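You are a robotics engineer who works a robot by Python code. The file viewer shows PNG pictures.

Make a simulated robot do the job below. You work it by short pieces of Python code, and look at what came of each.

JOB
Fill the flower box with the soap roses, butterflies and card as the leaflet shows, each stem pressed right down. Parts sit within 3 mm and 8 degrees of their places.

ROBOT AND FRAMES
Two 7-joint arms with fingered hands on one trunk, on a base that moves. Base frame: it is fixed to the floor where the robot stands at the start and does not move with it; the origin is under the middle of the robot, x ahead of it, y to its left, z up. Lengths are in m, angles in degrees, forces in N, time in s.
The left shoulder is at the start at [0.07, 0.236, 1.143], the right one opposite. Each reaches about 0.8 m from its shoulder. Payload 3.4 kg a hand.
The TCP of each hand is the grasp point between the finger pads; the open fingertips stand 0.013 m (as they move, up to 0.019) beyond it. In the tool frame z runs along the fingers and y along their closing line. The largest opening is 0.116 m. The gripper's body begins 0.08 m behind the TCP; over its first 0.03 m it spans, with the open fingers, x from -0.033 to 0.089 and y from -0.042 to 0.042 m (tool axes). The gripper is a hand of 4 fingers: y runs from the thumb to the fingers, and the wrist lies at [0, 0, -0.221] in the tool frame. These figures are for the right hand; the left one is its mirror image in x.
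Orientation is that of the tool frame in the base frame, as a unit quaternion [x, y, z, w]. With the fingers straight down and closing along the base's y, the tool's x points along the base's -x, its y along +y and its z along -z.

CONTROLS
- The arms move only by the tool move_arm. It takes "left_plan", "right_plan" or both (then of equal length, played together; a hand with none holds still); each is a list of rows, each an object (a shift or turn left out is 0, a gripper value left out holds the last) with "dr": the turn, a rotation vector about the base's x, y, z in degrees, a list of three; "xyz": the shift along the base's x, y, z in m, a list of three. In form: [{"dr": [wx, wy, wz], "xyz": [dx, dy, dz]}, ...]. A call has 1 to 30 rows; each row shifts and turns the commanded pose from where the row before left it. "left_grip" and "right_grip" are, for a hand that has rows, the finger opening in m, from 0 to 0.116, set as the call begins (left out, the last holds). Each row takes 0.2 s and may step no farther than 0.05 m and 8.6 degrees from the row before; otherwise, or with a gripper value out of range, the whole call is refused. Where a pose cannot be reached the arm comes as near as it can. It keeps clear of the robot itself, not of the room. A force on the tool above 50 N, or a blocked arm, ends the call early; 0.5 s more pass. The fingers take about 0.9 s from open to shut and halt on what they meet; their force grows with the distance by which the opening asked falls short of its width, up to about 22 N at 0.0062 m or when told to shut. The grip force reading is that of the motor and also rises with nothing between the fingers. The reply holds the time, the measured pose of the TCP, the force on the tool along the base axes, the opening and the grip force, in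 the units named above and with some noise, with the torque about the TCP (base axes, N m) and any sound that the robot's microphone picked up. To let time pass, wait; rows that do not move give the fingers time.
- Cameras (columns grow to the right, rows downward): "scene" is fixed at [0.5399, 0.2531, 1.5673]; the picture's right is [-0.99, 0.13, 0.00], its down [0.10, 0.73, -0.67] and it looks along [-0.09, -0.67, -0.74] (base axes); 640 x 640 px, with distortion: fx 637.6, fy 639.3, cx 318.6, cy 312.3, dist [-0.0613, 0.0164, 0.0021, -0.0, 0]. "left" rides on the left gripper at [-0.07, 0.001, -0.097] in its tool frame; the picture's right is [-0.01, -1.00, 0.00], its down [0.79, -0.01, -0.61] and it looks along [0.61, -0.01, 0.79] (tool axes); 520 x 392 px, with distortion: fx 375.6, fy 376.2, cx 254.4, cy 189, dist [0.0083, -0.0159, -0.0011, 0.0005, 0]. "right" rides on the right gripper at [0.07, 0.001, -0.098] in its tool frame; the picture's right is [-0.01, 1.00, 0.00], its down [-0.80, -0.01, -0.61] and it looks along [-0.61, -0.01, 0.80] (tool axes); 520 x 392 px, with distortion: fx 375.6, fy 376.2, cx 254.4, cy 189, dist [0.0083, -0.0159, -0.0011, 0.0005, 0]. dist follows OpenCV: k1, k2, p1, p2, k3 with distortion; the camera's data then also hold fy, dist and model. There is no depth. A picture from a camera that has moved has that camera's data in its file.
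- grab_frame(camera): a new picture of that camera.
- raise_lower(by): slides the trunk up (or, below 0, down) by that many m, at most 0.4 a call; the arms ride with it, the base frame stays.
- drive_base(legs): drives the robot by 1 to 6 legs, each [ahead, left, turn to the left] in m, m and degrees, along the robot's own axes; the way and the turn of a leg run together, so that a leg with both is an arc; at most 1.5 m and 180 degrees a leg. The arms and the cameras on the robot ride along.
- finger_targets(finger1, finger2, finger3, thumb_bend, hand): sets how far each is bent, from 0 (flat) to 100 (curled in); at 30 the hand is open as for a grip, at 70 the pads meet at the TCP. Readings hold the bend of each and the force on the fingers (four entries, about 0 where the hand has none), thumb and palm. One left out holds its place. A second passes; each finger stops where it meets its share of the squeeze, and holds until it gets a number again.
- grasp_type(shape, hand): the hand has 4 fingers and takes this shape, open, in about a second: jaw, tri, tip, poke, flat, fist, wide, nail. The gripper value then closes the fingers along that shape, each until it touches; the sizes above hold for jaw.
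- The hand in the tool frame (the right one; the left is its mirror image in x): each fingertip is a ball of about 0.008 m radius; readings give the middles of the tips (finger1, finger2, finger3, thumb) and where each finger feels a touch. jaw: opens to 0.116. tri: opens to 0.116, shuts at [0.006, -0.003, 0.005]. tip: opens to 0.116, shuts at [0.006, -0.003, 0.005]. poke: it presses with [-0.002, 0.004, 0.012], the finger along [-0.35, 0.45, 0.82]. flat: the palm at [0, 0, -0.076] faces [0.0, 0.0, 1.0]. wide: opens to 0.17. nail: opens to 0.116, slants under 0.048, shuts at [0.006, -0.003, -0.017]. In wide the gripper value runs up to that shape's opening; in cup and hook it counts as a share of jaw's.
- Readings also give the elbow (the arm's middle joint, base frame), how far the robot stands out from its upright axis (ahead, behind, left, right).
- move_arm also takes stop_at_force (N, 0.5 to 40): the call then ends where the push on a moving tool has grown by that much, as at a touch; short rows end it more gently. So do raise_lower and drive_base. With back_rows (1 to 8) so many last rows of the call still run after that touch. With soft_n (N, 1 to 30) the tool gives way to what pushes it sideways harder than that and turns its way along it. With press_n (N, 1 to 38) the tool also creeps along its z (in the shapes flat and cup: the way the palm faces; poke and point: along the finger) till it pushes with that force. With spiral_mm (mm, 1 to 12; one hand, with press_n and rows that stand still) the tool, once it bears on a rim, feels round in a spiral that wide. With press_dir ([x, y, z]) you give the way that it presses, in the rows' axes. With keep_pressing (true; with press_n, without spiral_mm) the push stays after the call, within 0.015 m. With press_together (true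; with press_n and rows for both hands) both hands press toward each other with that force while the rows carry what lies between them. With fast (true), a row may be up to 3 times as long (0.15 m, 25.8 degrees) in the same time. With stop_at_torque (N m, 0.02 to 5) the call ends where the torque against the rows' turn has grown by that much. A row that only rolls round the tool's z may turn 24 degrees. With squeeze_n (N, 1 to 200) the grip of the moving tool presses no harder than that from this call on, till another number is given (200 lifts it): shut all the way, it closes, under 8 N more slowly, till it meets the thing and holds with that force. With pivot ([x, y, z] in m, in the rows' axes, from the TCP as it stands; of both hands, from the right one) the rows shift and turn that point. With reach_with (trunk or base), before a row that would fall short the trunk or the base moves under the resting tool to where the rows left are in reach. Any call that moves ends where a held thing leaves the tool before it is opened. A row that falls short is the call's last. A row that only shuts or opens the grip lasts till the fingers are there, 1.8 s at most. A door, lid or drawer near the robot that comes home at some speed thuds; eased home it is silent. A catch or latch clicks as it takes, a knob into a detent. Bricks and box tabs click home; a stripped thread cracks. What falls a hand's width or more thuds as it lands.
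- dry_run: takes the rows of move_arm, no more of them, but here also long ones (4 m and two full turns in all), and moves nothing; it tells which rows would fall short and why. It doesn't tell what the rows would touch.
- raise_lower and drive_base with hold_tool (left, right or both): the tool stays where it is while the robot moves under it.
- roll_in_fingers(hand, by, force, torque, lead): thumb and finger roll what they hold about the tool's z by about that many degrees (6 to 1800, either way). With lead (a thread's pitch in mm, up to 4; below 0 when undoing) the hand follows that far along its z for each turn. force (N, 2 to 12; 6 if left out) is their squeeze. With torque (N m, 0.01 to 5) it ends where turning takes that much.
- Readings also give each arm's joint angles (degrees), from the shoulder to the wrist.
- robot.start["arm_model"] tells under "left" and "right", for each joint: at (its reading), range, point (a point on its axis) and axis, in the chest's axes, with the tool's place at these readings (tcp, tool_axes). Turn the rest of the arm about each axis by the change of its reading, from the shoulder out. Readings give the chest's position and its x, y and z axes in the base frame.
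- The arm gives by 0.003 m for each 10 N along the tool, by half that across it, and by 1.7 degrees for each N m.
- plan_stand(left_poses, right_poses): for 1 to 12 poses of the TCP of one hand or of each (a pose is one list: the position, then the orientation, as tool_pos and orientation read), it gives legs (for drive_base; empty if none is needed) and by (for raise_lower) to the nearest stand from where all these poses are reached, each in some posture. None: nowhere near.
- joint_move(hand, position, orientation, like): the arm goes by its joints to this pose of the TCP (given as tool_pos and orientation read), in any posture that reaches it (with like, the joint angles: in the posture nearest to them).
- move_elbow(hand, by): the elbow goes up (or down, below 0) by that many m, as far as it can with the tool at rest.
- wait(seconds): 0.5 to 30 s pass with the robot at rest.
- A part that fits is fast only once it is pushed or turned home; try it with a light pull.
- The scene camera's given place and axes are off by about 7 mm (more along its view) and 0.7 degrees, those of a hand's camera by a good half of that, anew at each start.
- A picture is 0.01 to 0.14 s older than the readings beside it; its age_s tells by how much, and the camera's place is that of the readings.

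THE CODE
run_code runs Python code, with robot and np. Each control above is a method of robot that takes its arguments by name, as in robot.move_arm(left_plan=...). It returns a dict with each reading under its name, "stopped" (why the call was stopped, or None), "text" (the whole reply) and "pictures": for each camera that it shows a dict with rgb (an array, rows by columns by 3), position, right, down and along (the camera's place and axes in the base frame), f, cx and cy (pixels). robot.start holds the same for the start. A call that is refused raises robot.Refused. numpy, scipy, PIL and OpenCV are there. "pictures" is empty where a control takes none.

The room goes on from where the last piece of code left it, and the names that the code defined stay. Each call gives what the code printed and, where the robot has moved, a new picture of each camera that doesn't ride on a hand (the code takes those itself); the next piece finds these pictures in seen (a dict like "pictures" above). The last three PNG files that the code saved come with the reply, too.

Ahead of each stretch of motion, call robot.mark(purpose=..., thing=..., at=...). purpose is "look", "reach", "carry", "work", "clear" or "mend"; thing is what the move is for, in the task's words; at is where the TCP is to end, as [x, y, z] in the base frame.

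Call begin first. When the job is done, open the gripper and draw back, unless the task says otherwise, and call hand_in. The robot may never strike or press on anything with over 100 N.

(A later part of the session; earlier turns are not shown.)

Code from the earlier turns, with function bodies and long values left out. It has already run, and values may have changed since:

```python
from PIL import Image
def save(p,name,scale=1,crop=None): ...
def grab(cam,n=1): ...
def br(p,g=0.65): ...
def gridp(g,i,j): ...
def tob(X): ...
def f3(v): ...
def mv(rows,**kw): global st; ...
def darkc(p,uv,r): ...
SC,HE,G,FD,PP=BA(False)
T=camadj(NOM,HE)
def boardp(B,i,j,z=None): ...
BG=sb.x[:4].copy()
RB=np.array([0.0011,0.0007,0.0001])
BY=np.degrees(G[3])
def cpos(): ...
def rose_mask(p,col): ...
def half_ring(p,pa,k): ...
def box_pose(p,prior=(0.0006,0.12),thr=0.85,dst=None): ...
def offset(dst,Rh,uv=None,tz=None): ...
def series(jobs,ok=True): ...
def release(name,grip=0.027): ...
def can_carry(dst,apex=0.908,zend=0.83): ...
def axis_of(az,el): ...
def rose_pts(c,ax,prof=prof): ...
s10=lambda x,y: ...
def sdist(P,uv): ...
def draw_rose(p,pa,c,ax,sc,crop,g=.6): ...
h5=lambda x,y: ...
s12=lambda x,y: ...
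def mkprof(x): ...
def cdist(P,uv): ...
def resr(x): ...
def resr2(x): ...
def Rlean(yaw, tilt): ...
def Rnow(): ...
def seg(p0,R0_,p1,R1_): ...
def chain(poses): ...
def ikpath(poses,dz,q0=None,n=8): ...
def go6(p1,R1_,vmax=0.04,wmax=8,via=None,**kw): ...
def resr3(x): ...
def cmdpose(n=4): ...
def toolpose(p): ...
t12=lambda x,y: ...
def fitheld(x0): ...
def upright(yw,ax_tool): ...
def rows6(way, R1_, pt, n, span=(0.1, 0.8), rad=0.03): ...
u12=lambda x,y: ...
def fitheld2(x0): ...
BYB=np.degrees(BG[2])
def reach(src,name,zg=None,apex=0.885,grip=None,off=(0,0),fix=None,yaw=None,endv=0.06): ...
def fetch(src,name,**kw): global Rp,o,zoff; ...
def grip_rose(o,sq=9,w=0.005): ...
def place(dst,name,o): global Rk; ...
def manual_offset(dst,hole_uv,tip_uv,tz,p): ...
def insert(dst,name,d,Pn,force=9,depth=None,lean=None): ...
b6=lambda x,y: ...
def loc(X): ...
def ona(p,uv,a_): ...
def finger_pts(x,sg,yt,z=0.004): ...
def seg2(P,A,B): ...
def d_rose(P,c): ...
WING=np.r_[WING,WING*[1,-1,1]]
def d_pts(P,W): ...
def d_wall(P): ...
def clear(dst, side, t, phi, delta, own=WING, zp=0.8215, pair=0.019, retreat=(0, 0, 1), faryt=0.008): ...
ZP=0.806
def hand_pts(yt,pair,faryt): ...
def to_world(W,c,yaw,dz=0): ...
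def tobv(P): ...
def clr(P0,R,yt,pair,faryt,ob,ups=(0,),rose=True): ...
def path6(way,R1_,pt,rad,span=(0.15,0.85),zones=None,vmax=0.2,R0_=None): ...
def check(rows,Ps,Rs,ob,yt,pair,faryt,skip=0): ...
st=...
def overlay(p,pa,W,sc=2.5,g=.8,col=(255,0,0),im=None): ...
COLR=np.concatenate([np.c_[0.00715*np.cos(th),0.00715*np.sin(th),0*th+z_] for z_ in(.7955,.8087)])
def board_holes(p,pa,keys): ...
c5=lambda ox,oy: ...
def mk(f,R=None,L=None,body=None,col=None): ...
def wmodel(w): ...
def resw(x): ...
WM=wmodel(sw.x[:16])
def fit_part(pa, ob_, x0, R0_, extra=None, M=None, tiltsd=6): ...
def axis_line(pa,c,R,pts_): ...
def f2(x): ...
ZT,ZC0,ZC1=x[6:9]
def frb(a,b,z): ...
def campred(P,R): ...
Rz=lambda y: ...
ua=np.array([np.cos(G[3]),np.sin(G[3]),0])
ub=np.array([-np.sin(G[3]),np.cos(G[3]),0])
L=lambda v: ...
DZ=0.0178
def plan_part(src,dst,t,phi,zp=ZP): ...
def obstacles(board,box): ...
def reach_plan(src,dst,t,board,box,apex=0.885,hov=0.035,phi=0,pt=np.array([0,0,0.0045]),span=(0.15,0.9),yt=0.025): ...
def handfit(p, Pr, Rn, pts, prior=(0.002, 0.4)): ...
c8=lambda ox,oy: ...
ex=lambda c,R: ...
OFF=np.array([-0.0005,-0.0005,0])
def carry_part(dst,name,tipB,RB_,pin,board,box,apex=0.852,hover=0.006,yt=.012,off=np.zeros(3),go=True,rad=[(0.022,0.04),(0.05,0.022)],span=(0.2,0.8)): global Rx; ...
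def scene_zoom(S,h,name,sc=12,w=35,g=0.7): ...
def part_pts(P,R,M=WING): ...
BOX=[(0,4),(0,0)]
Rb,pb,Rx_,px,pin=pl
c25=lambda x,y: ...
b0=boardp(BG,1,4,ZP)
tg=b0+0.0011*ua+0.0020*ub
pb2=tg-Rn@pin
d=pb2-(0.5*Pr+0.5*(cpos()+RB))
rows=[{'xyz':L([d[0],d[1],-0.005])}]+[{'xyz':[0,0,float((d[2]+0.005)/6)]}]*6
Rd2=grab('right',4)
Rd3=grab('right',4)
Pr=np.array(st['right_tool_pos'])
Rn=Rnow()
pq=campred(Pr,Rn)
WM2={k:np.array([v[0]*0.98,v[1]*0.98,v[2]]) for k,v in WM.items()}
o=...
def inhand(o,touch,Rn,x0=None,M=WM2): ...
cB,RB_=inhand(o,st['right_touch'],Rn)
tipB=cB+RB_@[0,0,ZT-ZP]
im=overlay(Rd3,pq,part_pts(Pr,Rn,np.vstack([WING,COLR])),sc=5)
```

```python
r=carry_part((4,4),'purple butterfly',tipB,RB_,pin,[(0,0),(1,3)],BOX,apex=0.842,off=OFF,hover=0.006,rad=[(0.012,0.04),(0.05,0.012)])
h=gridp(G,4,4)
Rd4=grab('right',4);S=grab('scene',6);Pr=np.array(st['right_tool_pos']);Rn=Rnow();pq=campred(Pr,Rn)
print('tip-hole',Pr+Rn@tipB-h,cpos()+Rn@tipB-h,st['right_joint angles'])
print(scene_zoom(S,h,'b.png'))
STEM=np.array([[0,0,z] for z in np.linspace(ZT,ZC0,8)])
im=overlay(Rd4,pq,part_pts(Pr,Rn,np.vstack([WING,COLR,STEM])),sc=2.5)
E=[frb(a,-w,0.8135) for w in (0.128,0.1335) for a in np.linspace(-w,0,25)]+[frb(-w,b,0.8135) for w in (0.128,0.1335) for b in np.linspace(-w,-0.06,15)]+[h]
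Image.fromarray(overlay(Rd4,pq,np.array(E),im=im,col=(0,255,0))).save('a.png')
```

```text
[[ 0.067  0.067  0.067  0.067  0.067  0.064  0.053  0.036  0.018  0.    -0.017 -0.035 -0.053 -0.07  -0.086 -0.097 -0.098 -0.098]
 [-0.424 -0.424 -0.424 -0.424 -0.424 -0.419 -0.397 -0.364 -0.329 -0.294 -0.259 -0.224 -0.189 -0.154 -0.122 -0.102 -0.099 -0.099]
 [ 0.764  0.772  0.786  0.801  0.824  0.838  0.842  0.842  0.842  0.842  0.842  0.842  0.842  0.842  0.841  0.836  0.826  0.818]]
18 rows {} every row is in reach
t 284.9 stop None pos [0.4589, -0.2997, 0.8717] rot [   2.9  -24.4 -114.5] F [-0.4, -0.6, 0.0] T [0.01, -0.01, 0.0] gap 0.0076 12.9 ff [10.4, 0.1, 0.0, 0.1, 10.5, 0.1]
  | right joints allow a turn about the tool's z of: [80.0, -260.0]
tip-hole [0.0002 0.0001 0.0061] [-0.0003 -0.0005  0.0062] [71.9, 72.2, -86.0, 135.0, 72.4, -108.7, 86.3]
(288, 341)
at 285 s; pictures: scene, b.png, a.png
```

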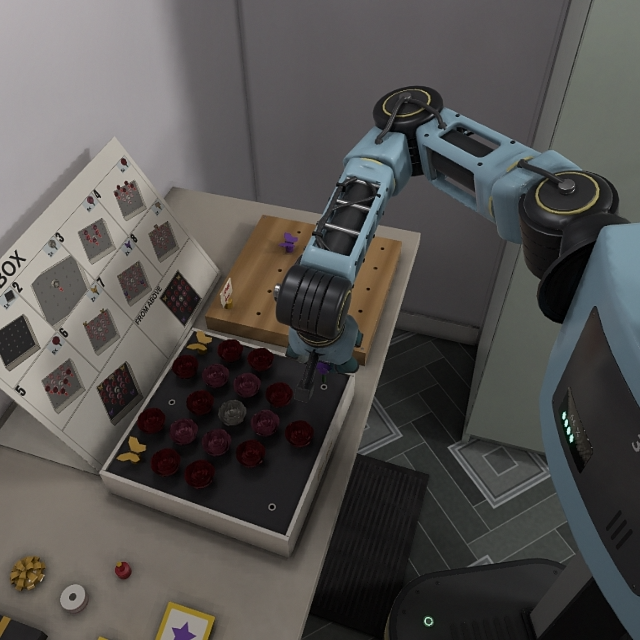

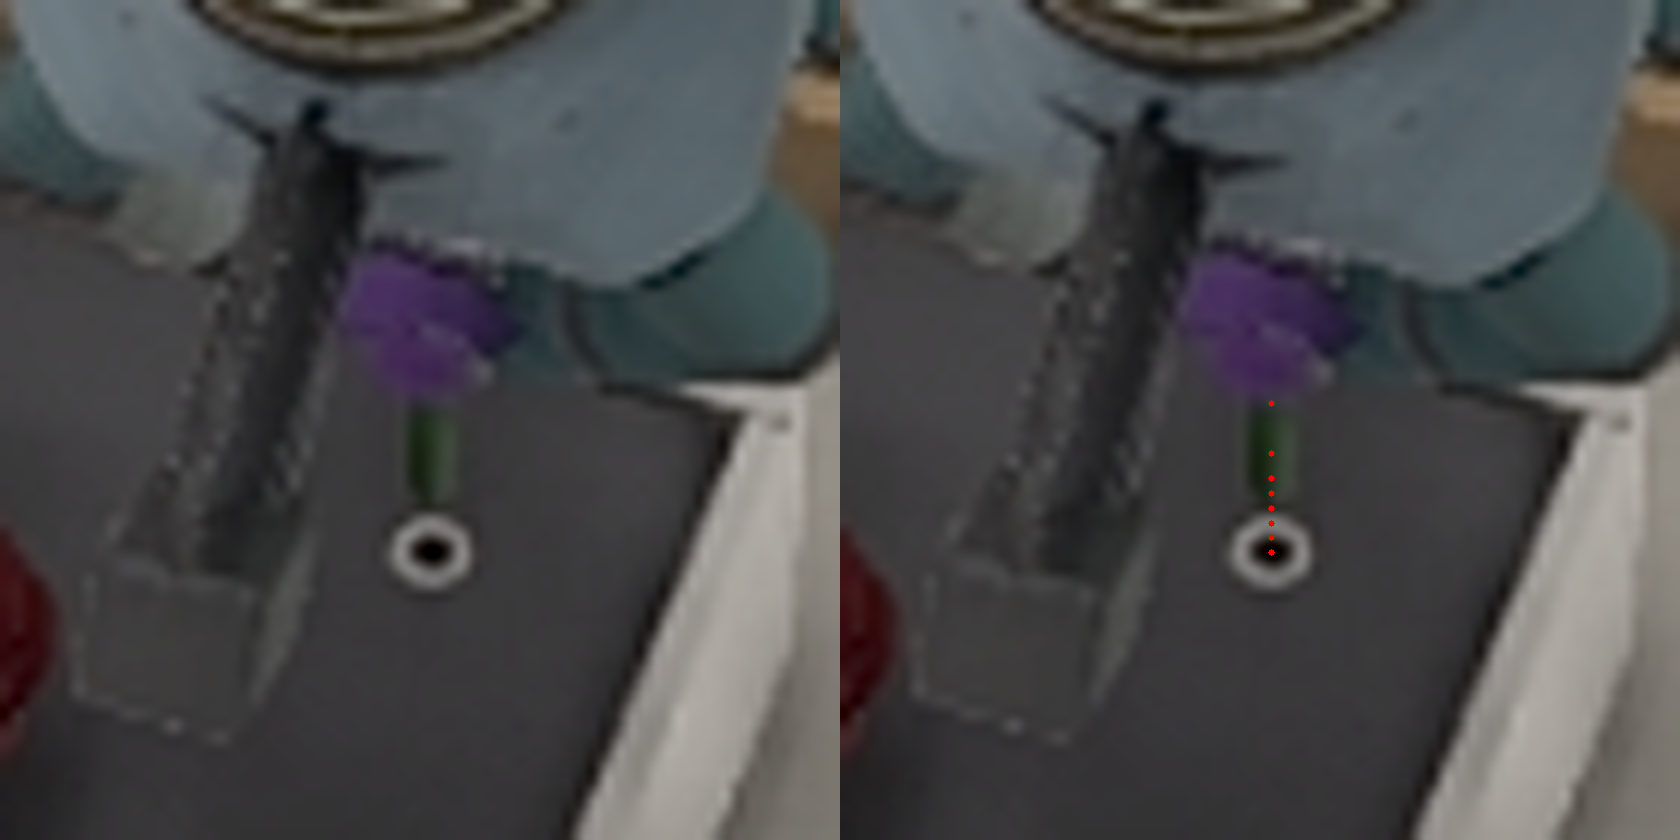

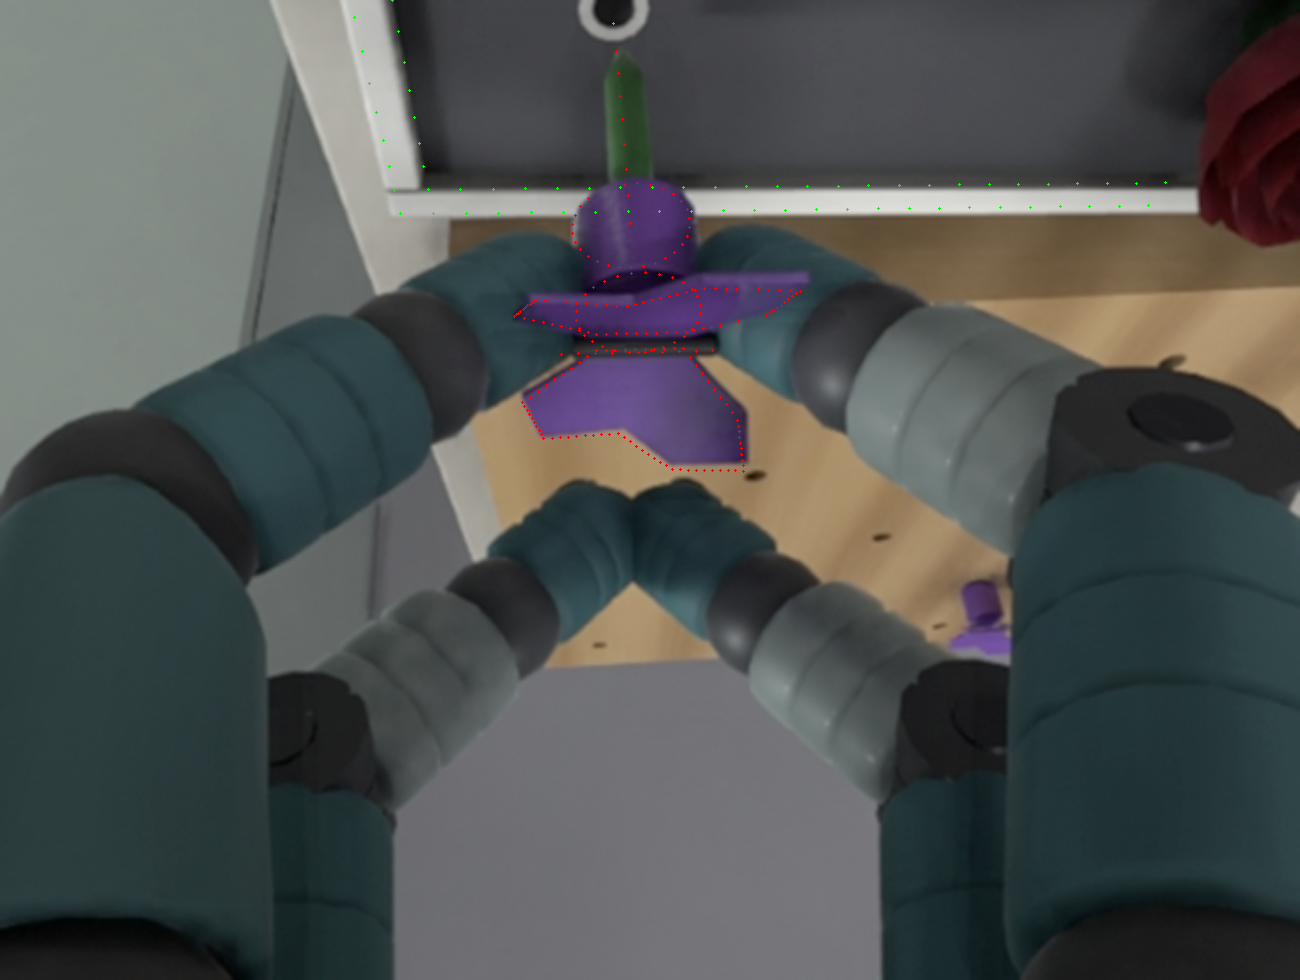

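```python
d=0.0019*ub+0.0001*ua
robot.mark(purpose='carry',thing='purple butterfly',at=f3(Pr+d-[0,0,0.0376]))
rows=[{'xyz':L(d-[0,0,0.0015])}]+[{'xyz':[0,0,-z]} for z in (0.0025,0.003,0.004,0.005,0.005,0.005,0.005,0.003,0.002)]+[{'xyz':[0,0,-0.0013]}]*6
r=mv(rows,stop_at_force=6.5)
Pr=np.array(st['right_tool_pos']);Rn=Rnow();print('tip-hole',Pr+Rn@tipB-h)
Rd5=grab('right',3)
im=overlay(Rd5,campred(Pr,Rn),to_world(np.vstack([WING,COLR]),h,BY,DZ),sc=2.5)
Image.fromarray(im).save('a.png')
```

```text
t 288.4 stop stopped in row 15 (right hand): the force on the tool changed by as much as was asked; the commanded pose now lies on the row's line, as far along as the tool got pos [0.4599, -0.2978, 0.8347] rot [   3.   -24.2 -114.4] F [-2.0, -1.4, 3.9] T [0.08, 0.02, 0.03] gap 0.0077 11.9 ff [10.3, 0.0, 0.0, 0.0, 12.1, 0.0]
  | right joints allow a turn about the tool's z of: [80.0, -260.0] / heard: snap / stopped in row 15 (right hand): the force on the tool changed by as much as was asked; the commanded pose now lies on the row's line, as far along as the tool got
tip-hole [ 0.0013  0.0021 -0.0308]
at 288 s; pictures: scene, a.png
```

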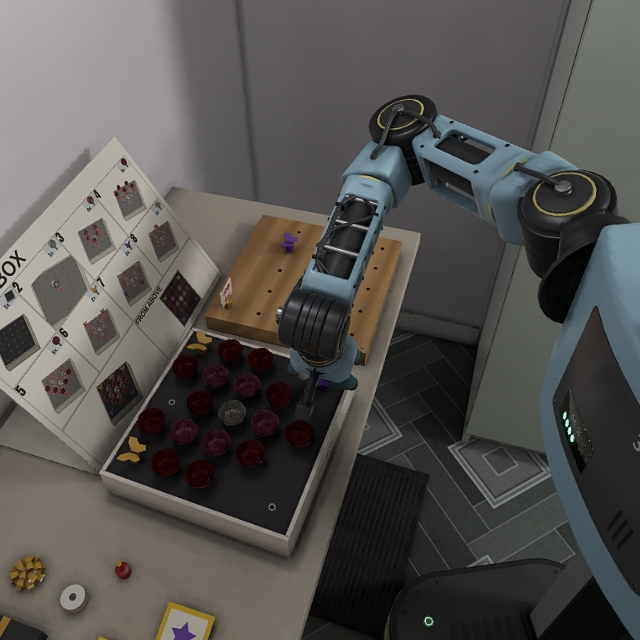

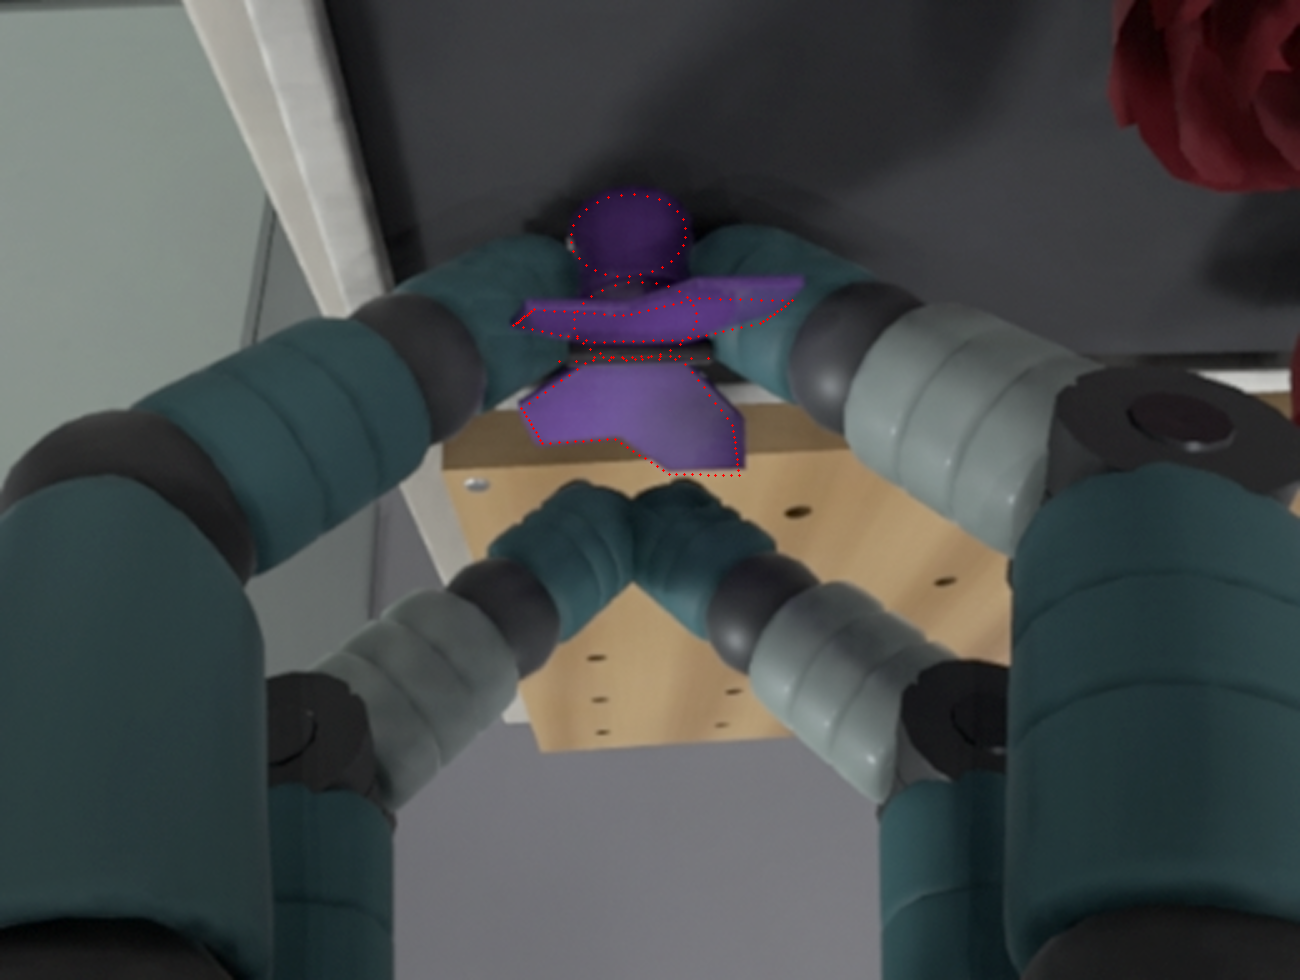

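```python
BOX=[(0,4),(0,0),(4,4)]
def reach_plan(src,dst,t,board,box,apex=0.885,hov=0.035,phi=0,pt=np.array([0,0,0.0045]),span=(0.15,0.9),yt=0.025,off=np.zeros(3),rad=[(0.02,0.04),(0.05,0.03)],zones=None):
    Rb,pb,Rx_,px,pin_=plan_part(src,dst,t,phi);pb=pb+off
    a=cpos()+Rnow()@pt;e=pb+[0,0,hov]+Rb@pt
    way=[a,np.r_[a[:2],apex],np.r_[e[:2],apex],e]
    rows,Ps,Rs=path6(way,Rb,pt,rad=rad,span=span,zones=zones)
    ok=check(rows+[{'xyz':[0,0,-hov]}],Ps,Rs,obstacles(board,box),yt,pin_[0],yt,skip=0)
    return rows,Ps,Rs,(Rb,pb,Rx_,px,pin_),ok
rows,Ps,Rs,pl,ok=reach_plan((1,3),(4,0),25,[(0,0),(1,3)],BOX,yt=0.023,apex=0.878,hov=0.030,span=(0.3,0.85),off=0.0011*ua+0.002*ub-RB,rad=[(0.018,0.04),(0.05,0.025)])
Rb,pb,Rx_,px,pin=pl
print(np.array([tob(p) for p in Ps]).round(3).T)
if ok:
    robot.mark(purpose='clear',thing='purple butterfly',at=f3(Pr+[0,0,0.001]))
    mv([{'xyz':[0,0,0.001]}],right_grip=0.030)
    robot.mark(purpose='reach',thing='purple butterfly',at=f3(pb))
    rows[-1]['xyz'][2]-=0.001
    mv(rows)
    Re1=grab('right',4);Pr=np.array(st['right_tool_pos']);Rn=Rnow();pq=campred(Pr,Rn)
    print(Pr,cpos(),st['right_joint angles'])
    b0=boardp(BG,1,3,ZP)
    im=overlay(Re1,pq,np.vstack([to_world(np.vstack([WING,COLR]),b0+0.0011*ua+0.0028*ub,BYB)]),sc=2.5)
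    im=overlay(Re1,pq,np.array([boardp(BG,i,j) for i in range(5) for j in range(3,5)]),im=im,col=(0,255,0))
    Image.fromarray(im).save('a.png')
```

```text
14 rows {'x44': 4.7, 'wall': -0.7} every row is in reach
[[-0.099 -0.099 -0.099 -0.093 -0.077 -0.057 -0.036 -0.016  0.004  0.025  0.045  0.061  0.066  0.066]
 [-0.113 -0.113 -0.113 -0.123 -0.149 -0.183 -0.217 -0.251 -0.286 -0.32  -0.354 -0.38  -0.387 -0.387]
 [ 0.834  0.842  0.863  0.878  0.882  0.882  0.882  0.882  0.882  0.882  0.882  0.874  0.857  0.848]]
t 289.4 stop None pos [0.4617, -0.2978, 0.8356] rot [   3.   -24.2 -114.4] F [0.1, 0.0, -0.4] T [0.03, 0.02, 0.01] gap 0.0326 0.0 ff [0.1, 0.1, 0.0, 0.1, 0.0, 0.1]
  | right joints allow a turn about the tool's z of: [80.0, -260.0]
t 292.5 stop None pos [0.4842, -0.6175, 0.8479] rot [  -0.2  -25.2 -114. ] F [0.0, 0.4, 0.2] T [0.02, 0.01, 0.01] gap 0.0326 0.0 ff [0.0, 0.0, 0.0, 0.0, 0.1, 0.0]
  | right joints allow a turn about the tool's z of: [140.0, -190.0]
[ 0.4842 -0.6175  0.8479] [ 0.4817 -0.6171  0.8484] [64.1, 93.0, -81.4, 91.2, 67.6, -83.5, 27.0]
at 293 s; pictures: scene, a.png
```

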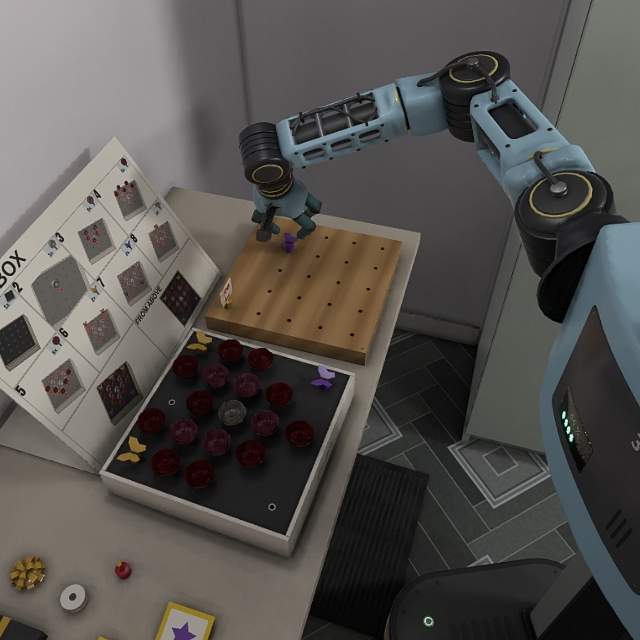

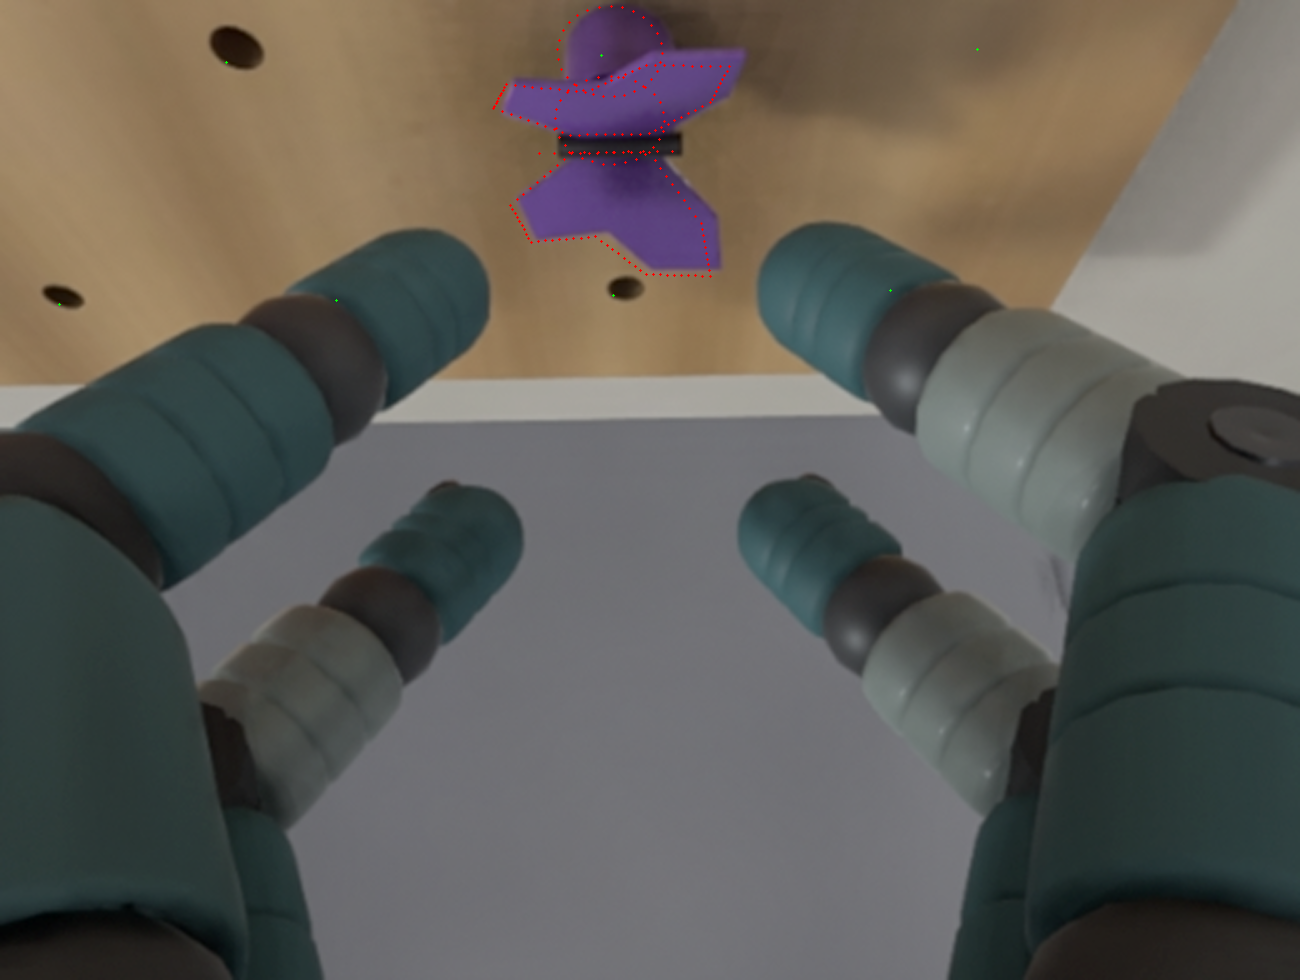

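```python
pts=[(boardp(BG,*k),darkc(Re1,c25(*uv),r)) for k,uv,r in [((2,3),(237,48),14),((3,4),(63,297),11),((1,4),(626,288),10)]]
Pt,Rt=handfit(Re1,Pr,Rn,pts)
o=mk(c25,L=[(503,106),(513,80),(600,82),(651,53),(746,50),(728,97)],R=[(518,202),(537,240),(609,232),(652,270),(721,268),(718,215)],body=[(558,146),(682,144)])
c1,R1=fit_part(campred(Pt,Rt),o,b0,Rz(BYB),tiltsd=1.5,M=WM2);print(c1-b0)
tg=b0-0.0008*ub+0.5*(c1-b0)*[1,1,0]-[0,0,0.0003]
d=tg-(Pt+Rt@pin)+0.4*(Pr-cpos()-RB);print(d)
rows=[{'xyz':L([d[0],d[1],-0.005])}]+[{'xyz':[0,0,float((d[2]+0.005)/5)]}]*5
r=mv(rows,stop_at_force=2.5)
Re2=grab('right',4);Pr2=np.array(st['right_tool_pos']);Rn=Rnow();dT=Pt-Pr;Pr=Pr2;pq=campred(Pr+dT,Rn)
print(Pr+dT+Rn@pin-tg,cpos(),st['right_fingertips'])
im=overlay(Re2,pq,to_world(np.vstack([WING,COLR]),b0,BYB),sc=2.5)
im=overlay(Re2,pq,np.array([boardp(BG,i,j) for i in range(5) for j in range(3,5)]),im=im,col=(0,255,0))
Image.fromarray(im).save('a.png')
```

```text
handfit d [-0.0035 -0.0013 -0.0004] [-0.16 -0.16  0.2 ] res [-0.1 -0.   0.1 -0.  -0.1  0.1]
cost 14.0 pos [ 0.4867 -0.6042  0.8049] yaw,pitch,roll [ 0.3  0.  -1.5] sd [0.0002 0.0004 0.0005] [0.2 0.5 0.4]
[-0.0001 -0.0001 -0.0011]
[ 0.     -0.0005 -0.0299]
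t 294.2 stop None pos [0.4837, -0.6174, 0.8189] rot [  -0.   -25.5 -114. ] F [0.2, 0.0, 0.4] T [0.0, -0.03, -0.01] gap 0.0326 0.0 ff [0.1, 0.0, 0.0, 0.0, 0.0, 0.0]
  | right joints allow a turn about the tool's z of: [140.0, -200.0]
[0.     0.0001 0.0006] [ 0.4817 -0.6176  0.8184] [[0.0181, 0.0228, 0.0041], [-0.0186, 0.0231, 0.0042], [-0.0194, -0.023, 0.0048], [0.0193, -0.0238, 0.0044]]
at 294 s; pictures: scene, a.png
```

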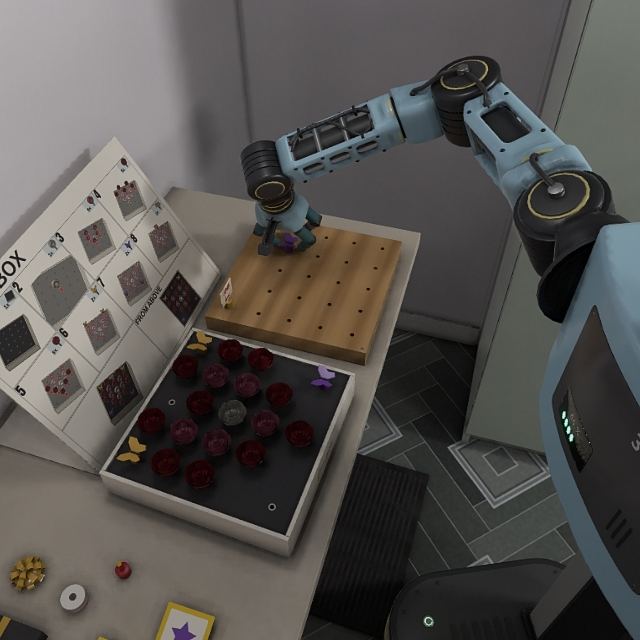

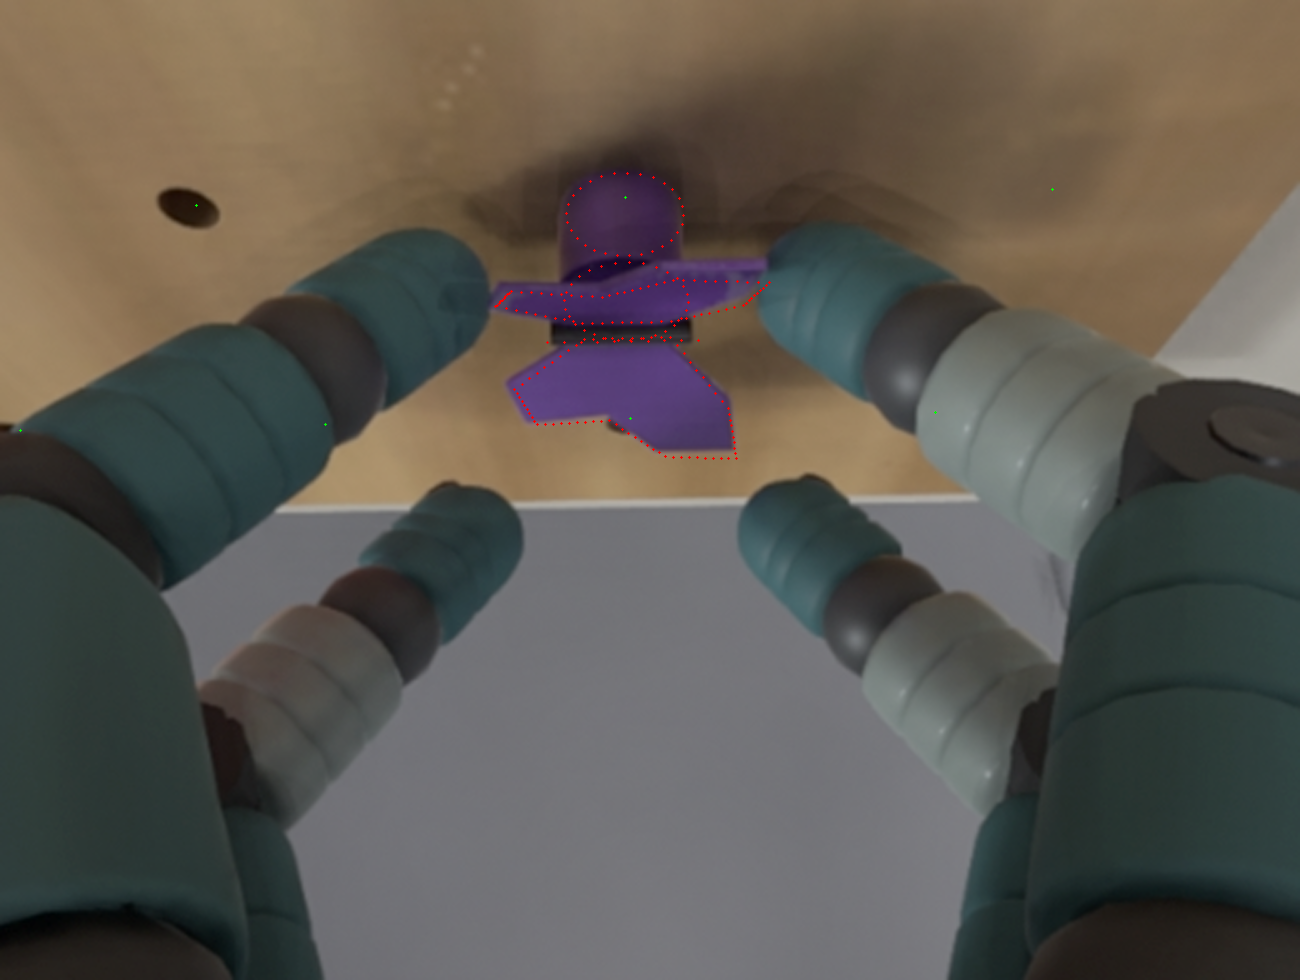

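```python
r=mv([{'xyz':L(-0.0005*ua-[0,0,0.0008])}]+[{'xyz':[0,0,0]}]*4,right_grip=0.0,squeeze_n=12)
Re3=grab('right',4);Pr=np.array(st['right_tool_pos']);Rn=Rnow();pq=campred(Pr+dT,Rn)
print(st['right_fingertips'],st.get('right_touch'))
save(br(Re3,.7),'b.png',8,(180,60,335,195))
```

```text
t 296.7 stop None pos [0.4825, -0.6174, 0.8167] rot [  -0.2  -25.1 -114. ] F [0.3, -0.8, 0.4] T [0.03, -0.06, -0.02] gap 0.008 12.2 ff [10.8, 0.0, 0.0, 0.0, 10.2, 0.0]
  | right joints allow a turn about the tool's z of: [140.0, -200.0]
[[0.0188, 0.0116, 0.0043], [-0.0193, 0.0052, 0.0045], [-0.0192, -0.0061, 0.0031], [0.0193, -0.0128, 0.004]] [[0.0187, 0.007, 0.0043], None, None, [0.0201, -0.0086, 0.0048]]
at 297 s; pictures: scene, b.png
```

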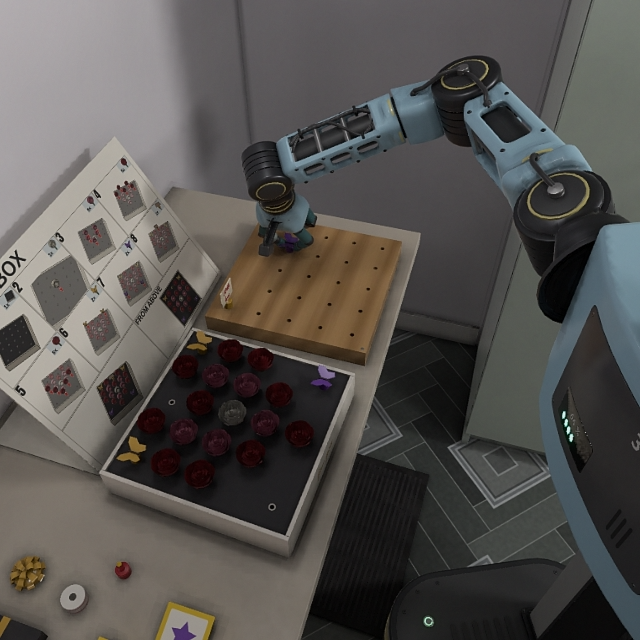

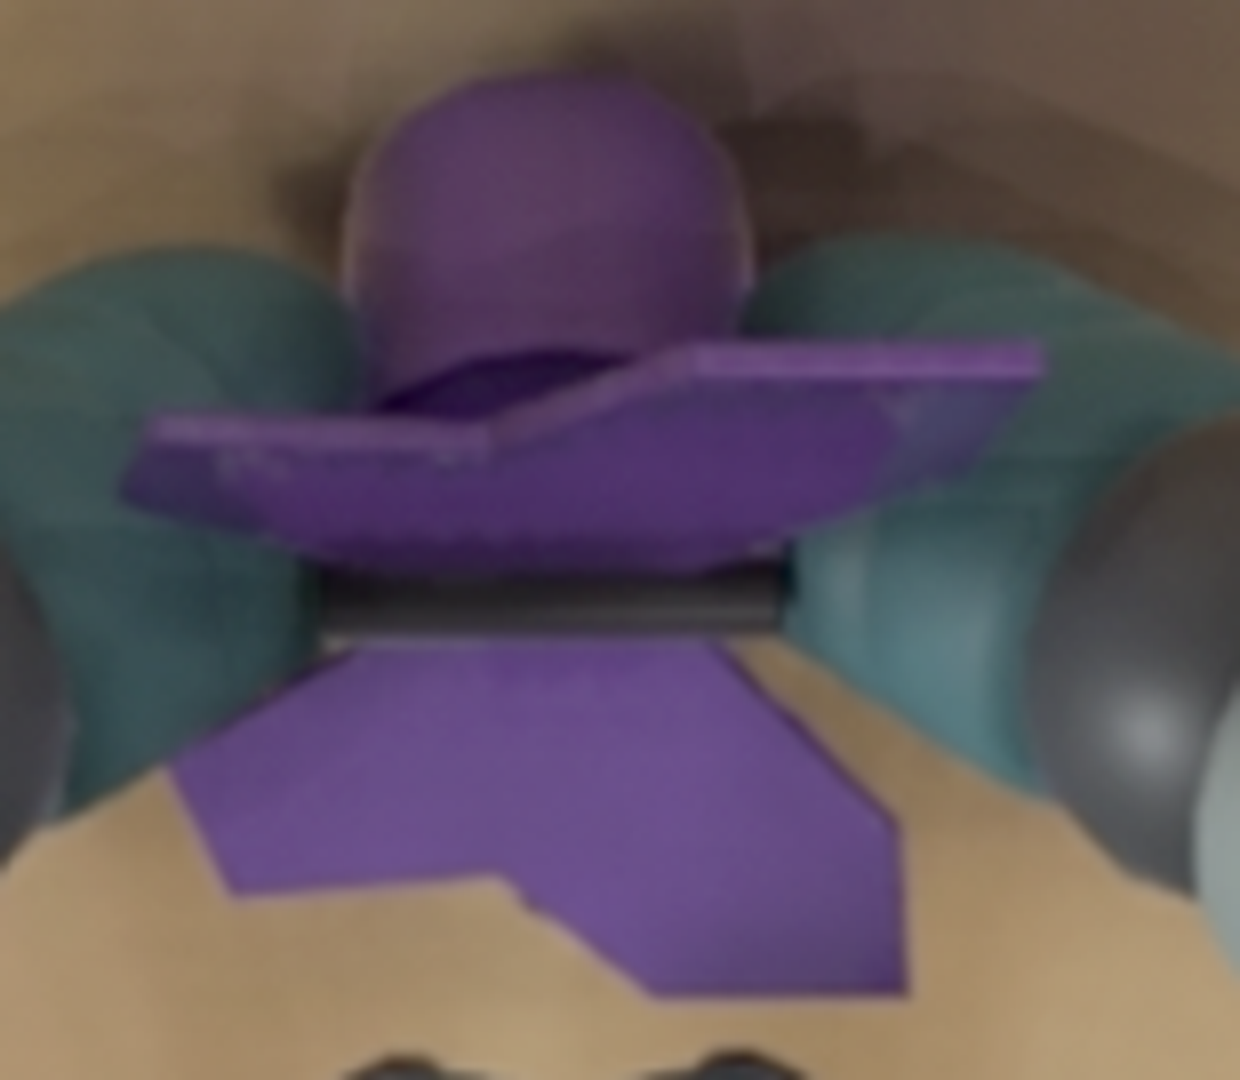

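```python
o=mk(c8(180,60),L=[(120,495),(153,432),(490,440),(692,360),(1045,360),(958,475)],R=[(167,768),(231,897),(500,877),(655,997),(911,996),(902,825)],body=[(320,608),(788,602)])
cB,RB_=inhand(o,st['right_touch'],Rn);tipB=cB+RB_@[0,0,ZT-ZP];print(cB,tipB,Pr+dT+Rn@tipB-boardp(BG,1,3,ZT))
OFF=0.0016*ub+np.array([-0.0005,-0.0005,0])
r=carry_part((4,0),'purple butterfly',tipB,RB_,pin,[(0,0)],BOX,apex=0.858,off=OFF,hover=0.006,rad=[(0.03,0.06),(0.04,0.02)])
if r:
    h=gridp(G,4,0)
    Re4=grab('right',4);S=grab('scene',6);Pr=np.array(st['right_tool_pos']);Rn=Rnow();pq=campred(Pr,Rn)
    print('tip-hole',Pr+Rn@tipB-h,cpos()+Rn@tipB-h,st['right_joint angles'])
    print(scene_zoom(S,h,'b.png'))
    im=overlay(Re4,pq,part_pts(Pr,Rn,np.vstack([WING,COLR,STEM])),sc=2.5)
    Image.fromarray(overlay(Re4,pq,np.array([h,gridp(G,4,4)]),im=im,col=(0,255,0))).save('a.png')
```

```text
cost 14.7 pos [ 0.0206 -0.0005  0.0023] yaw,pitch,roll [-1.6  0.8 -2.7] sd [0.0003 0.0001 0.0004] [0.2 0.3 0.3]
pinch in part frame [-0.0002 -0.002  -0.0016]
[ 0.0206 -0.0005  0.0023] [ 0.0369 -0.001   0.0419] [-0.0024  0.0002 -0.0005]
[[ 0.064  0.064  0.064  0.064  0.064  0.061  0.052  0.039  0.027  0.014  0.002 -0.011 -0.023 -0.036 -0.048 -0.061 -0.073 -0.086 -0.095 -0.098 -0.098 -0.098]
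 [-0.372 -0.372 -0.372 -0.372 -0.372 -0.364 -0.337 -0.301 -0.265 -0.228 -0.192 -0.156 -0.119 -0.083 -0.047 -0.01   0.026  0.062  0.09   0.099  0.099  0.099]
 [ 0.764  0.772  0.785  0.8    0.825  0.846  0.857  0.858  0.858  0.858  0.858  0.858  0.858  0.858  0.858  0.858  0.858  0.858  0.853  0.837  0.826  0.818]]
22 rows {} every row is in reach
t 302.1 stop None pos [0.5514, -0.1264, 0.8705] rot [   0.9  -22.7 -115.3] F [-0.4, -0.4, 0.1] T [0.05, 0.0, 0.0] gap 0.0081 12.2 ff [10.9, 0.0, 0.0, 0.0, 11.0, 0.1]
  | right joints allow a turn about the tool's z of: [70.0, -270.0]
tip-hole [0.0028 0.0004 0.0051] [0.0002 0.0007 0.0057] [93.4, 28.5, -105.5, 102.8, 92.4, -98.2, 98.8]
(236, 461)
at 302 s; pictures: scene, b.png, a.png
```

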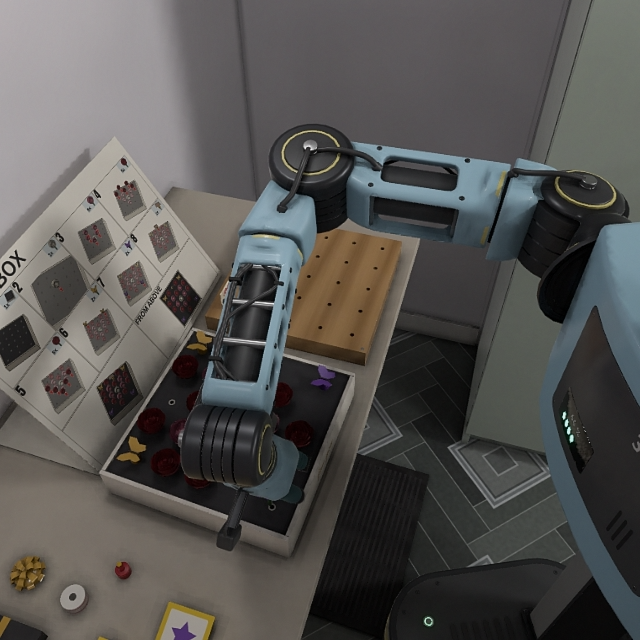

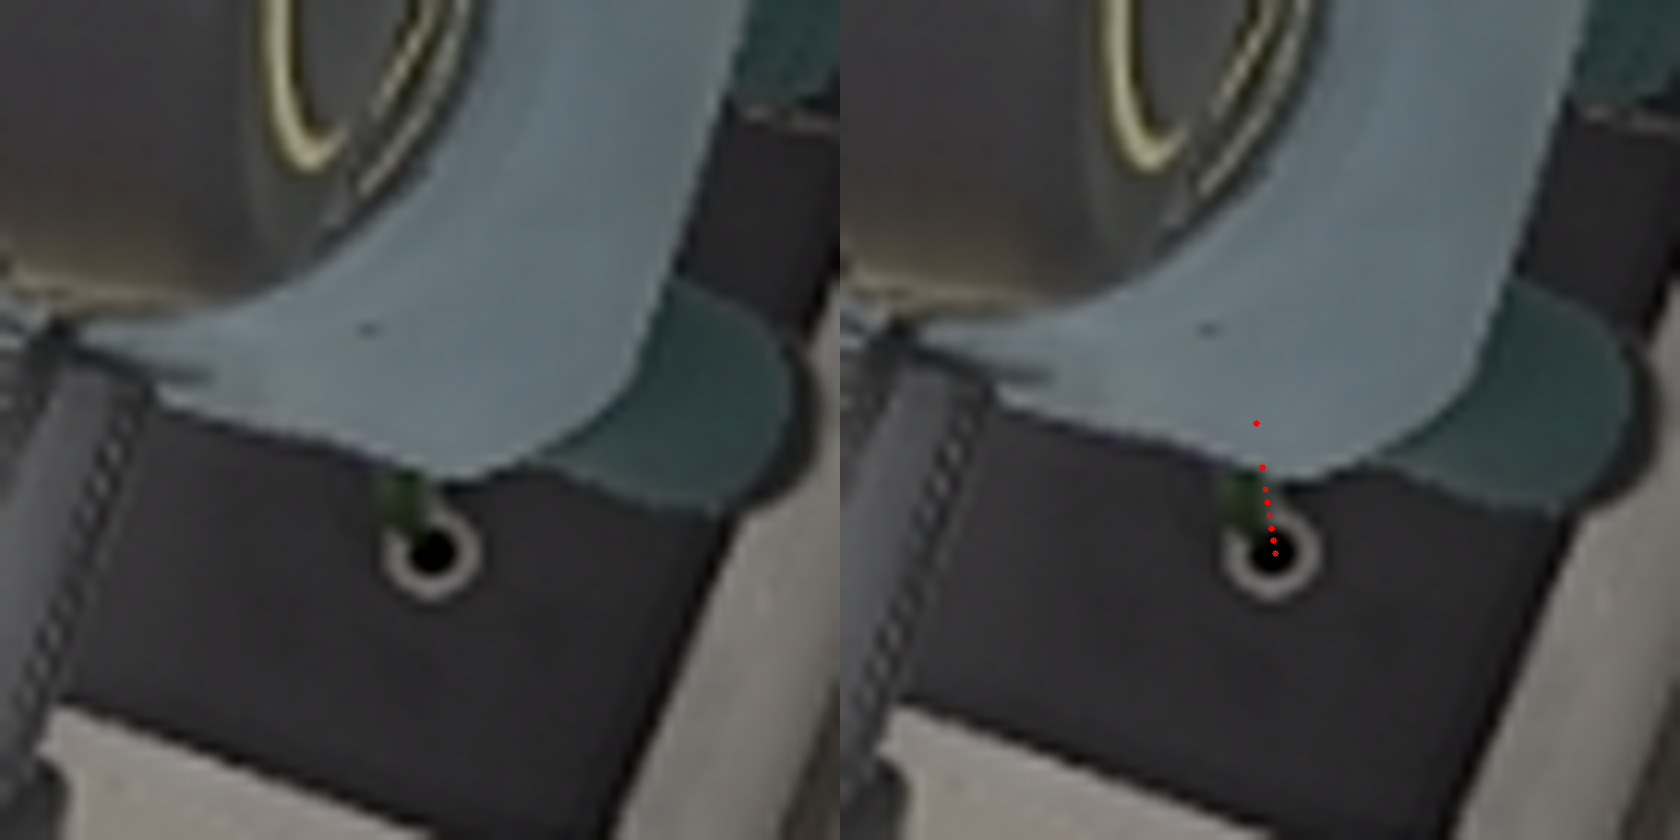

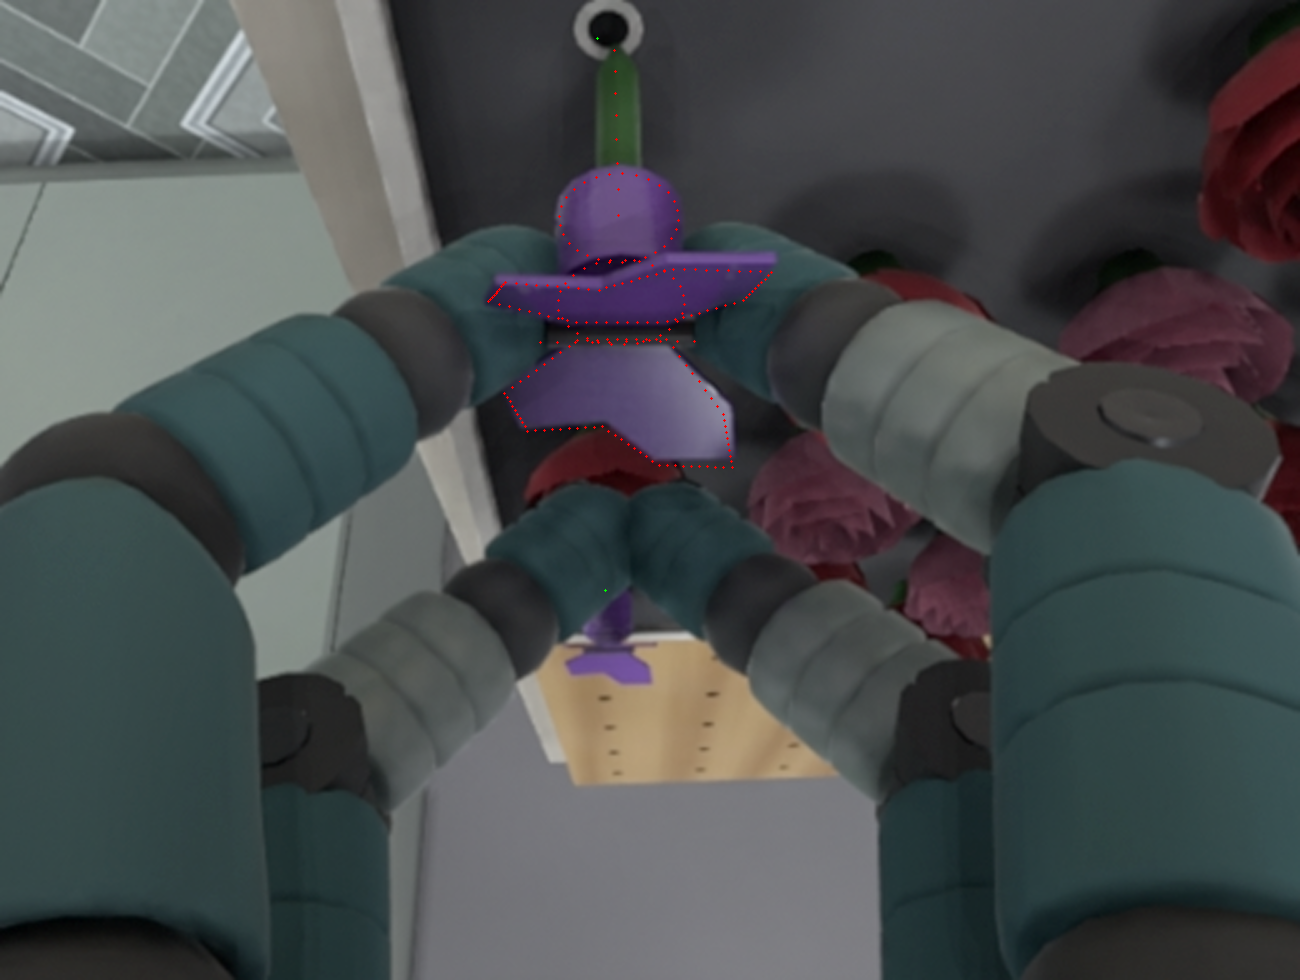

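```python
d=np.array([-0.0015,-0.0006,0])
robot.mark(purpose='carry',thing='purple butterfly',at=f3(Pr+d-[0,0,0.0365]))
rows=[{'xyz':L(d-[0,0,0.001])}]+[{'xyz':[0,0,-z]} for z in (0.0025,0.003,0.004,0.005,0.005,0.005,0.005,0.003,0.002)]+[{'xyz':[0,0,-0.0013]}]*6
r=mv(rows,stop_at_force=6.5)
Pr=np.array(st['right_tool_pos']);Rn=Rnow();print('tip-hole',Pr+Rn@tipB-h)
Re5=grab('right',3)
im=overlay(Re5,campred(Pr,Rn),to_world(np.vstack([WING,COLR]),h,BY,DZ),sc=2.5)
Image.fromarray(im).save('a.png')
```

```text
t 305.5 stop stopped in row 15 (right hand): the force on the tool changed by as much as was asked; the commanded pose now lies on the row's line, as far along as the tool got pos [0.5487, -0.1263, 0.8347] rot [   0.9  -22.4 -115.3] F [-0.6, -2.0, 1.6] T [-0.01, -0.02, -0.04] gap 0.0086 12.3 ff [12.7, 0.0, 0.1, 0.0, 11.2, 0.1]
  | right joints allow a turn about the tool's z of: [70.0, -270.0] / heard: snap / stopped in row 15 (right hand): the force on the tool changed by as much as was asked; the commanded pose now lies on the row's line, as far along as the tool got
tip-hole [ 0.0002  0.0008 -0.0306]
at 306 s; pictures: scene, a.png
```

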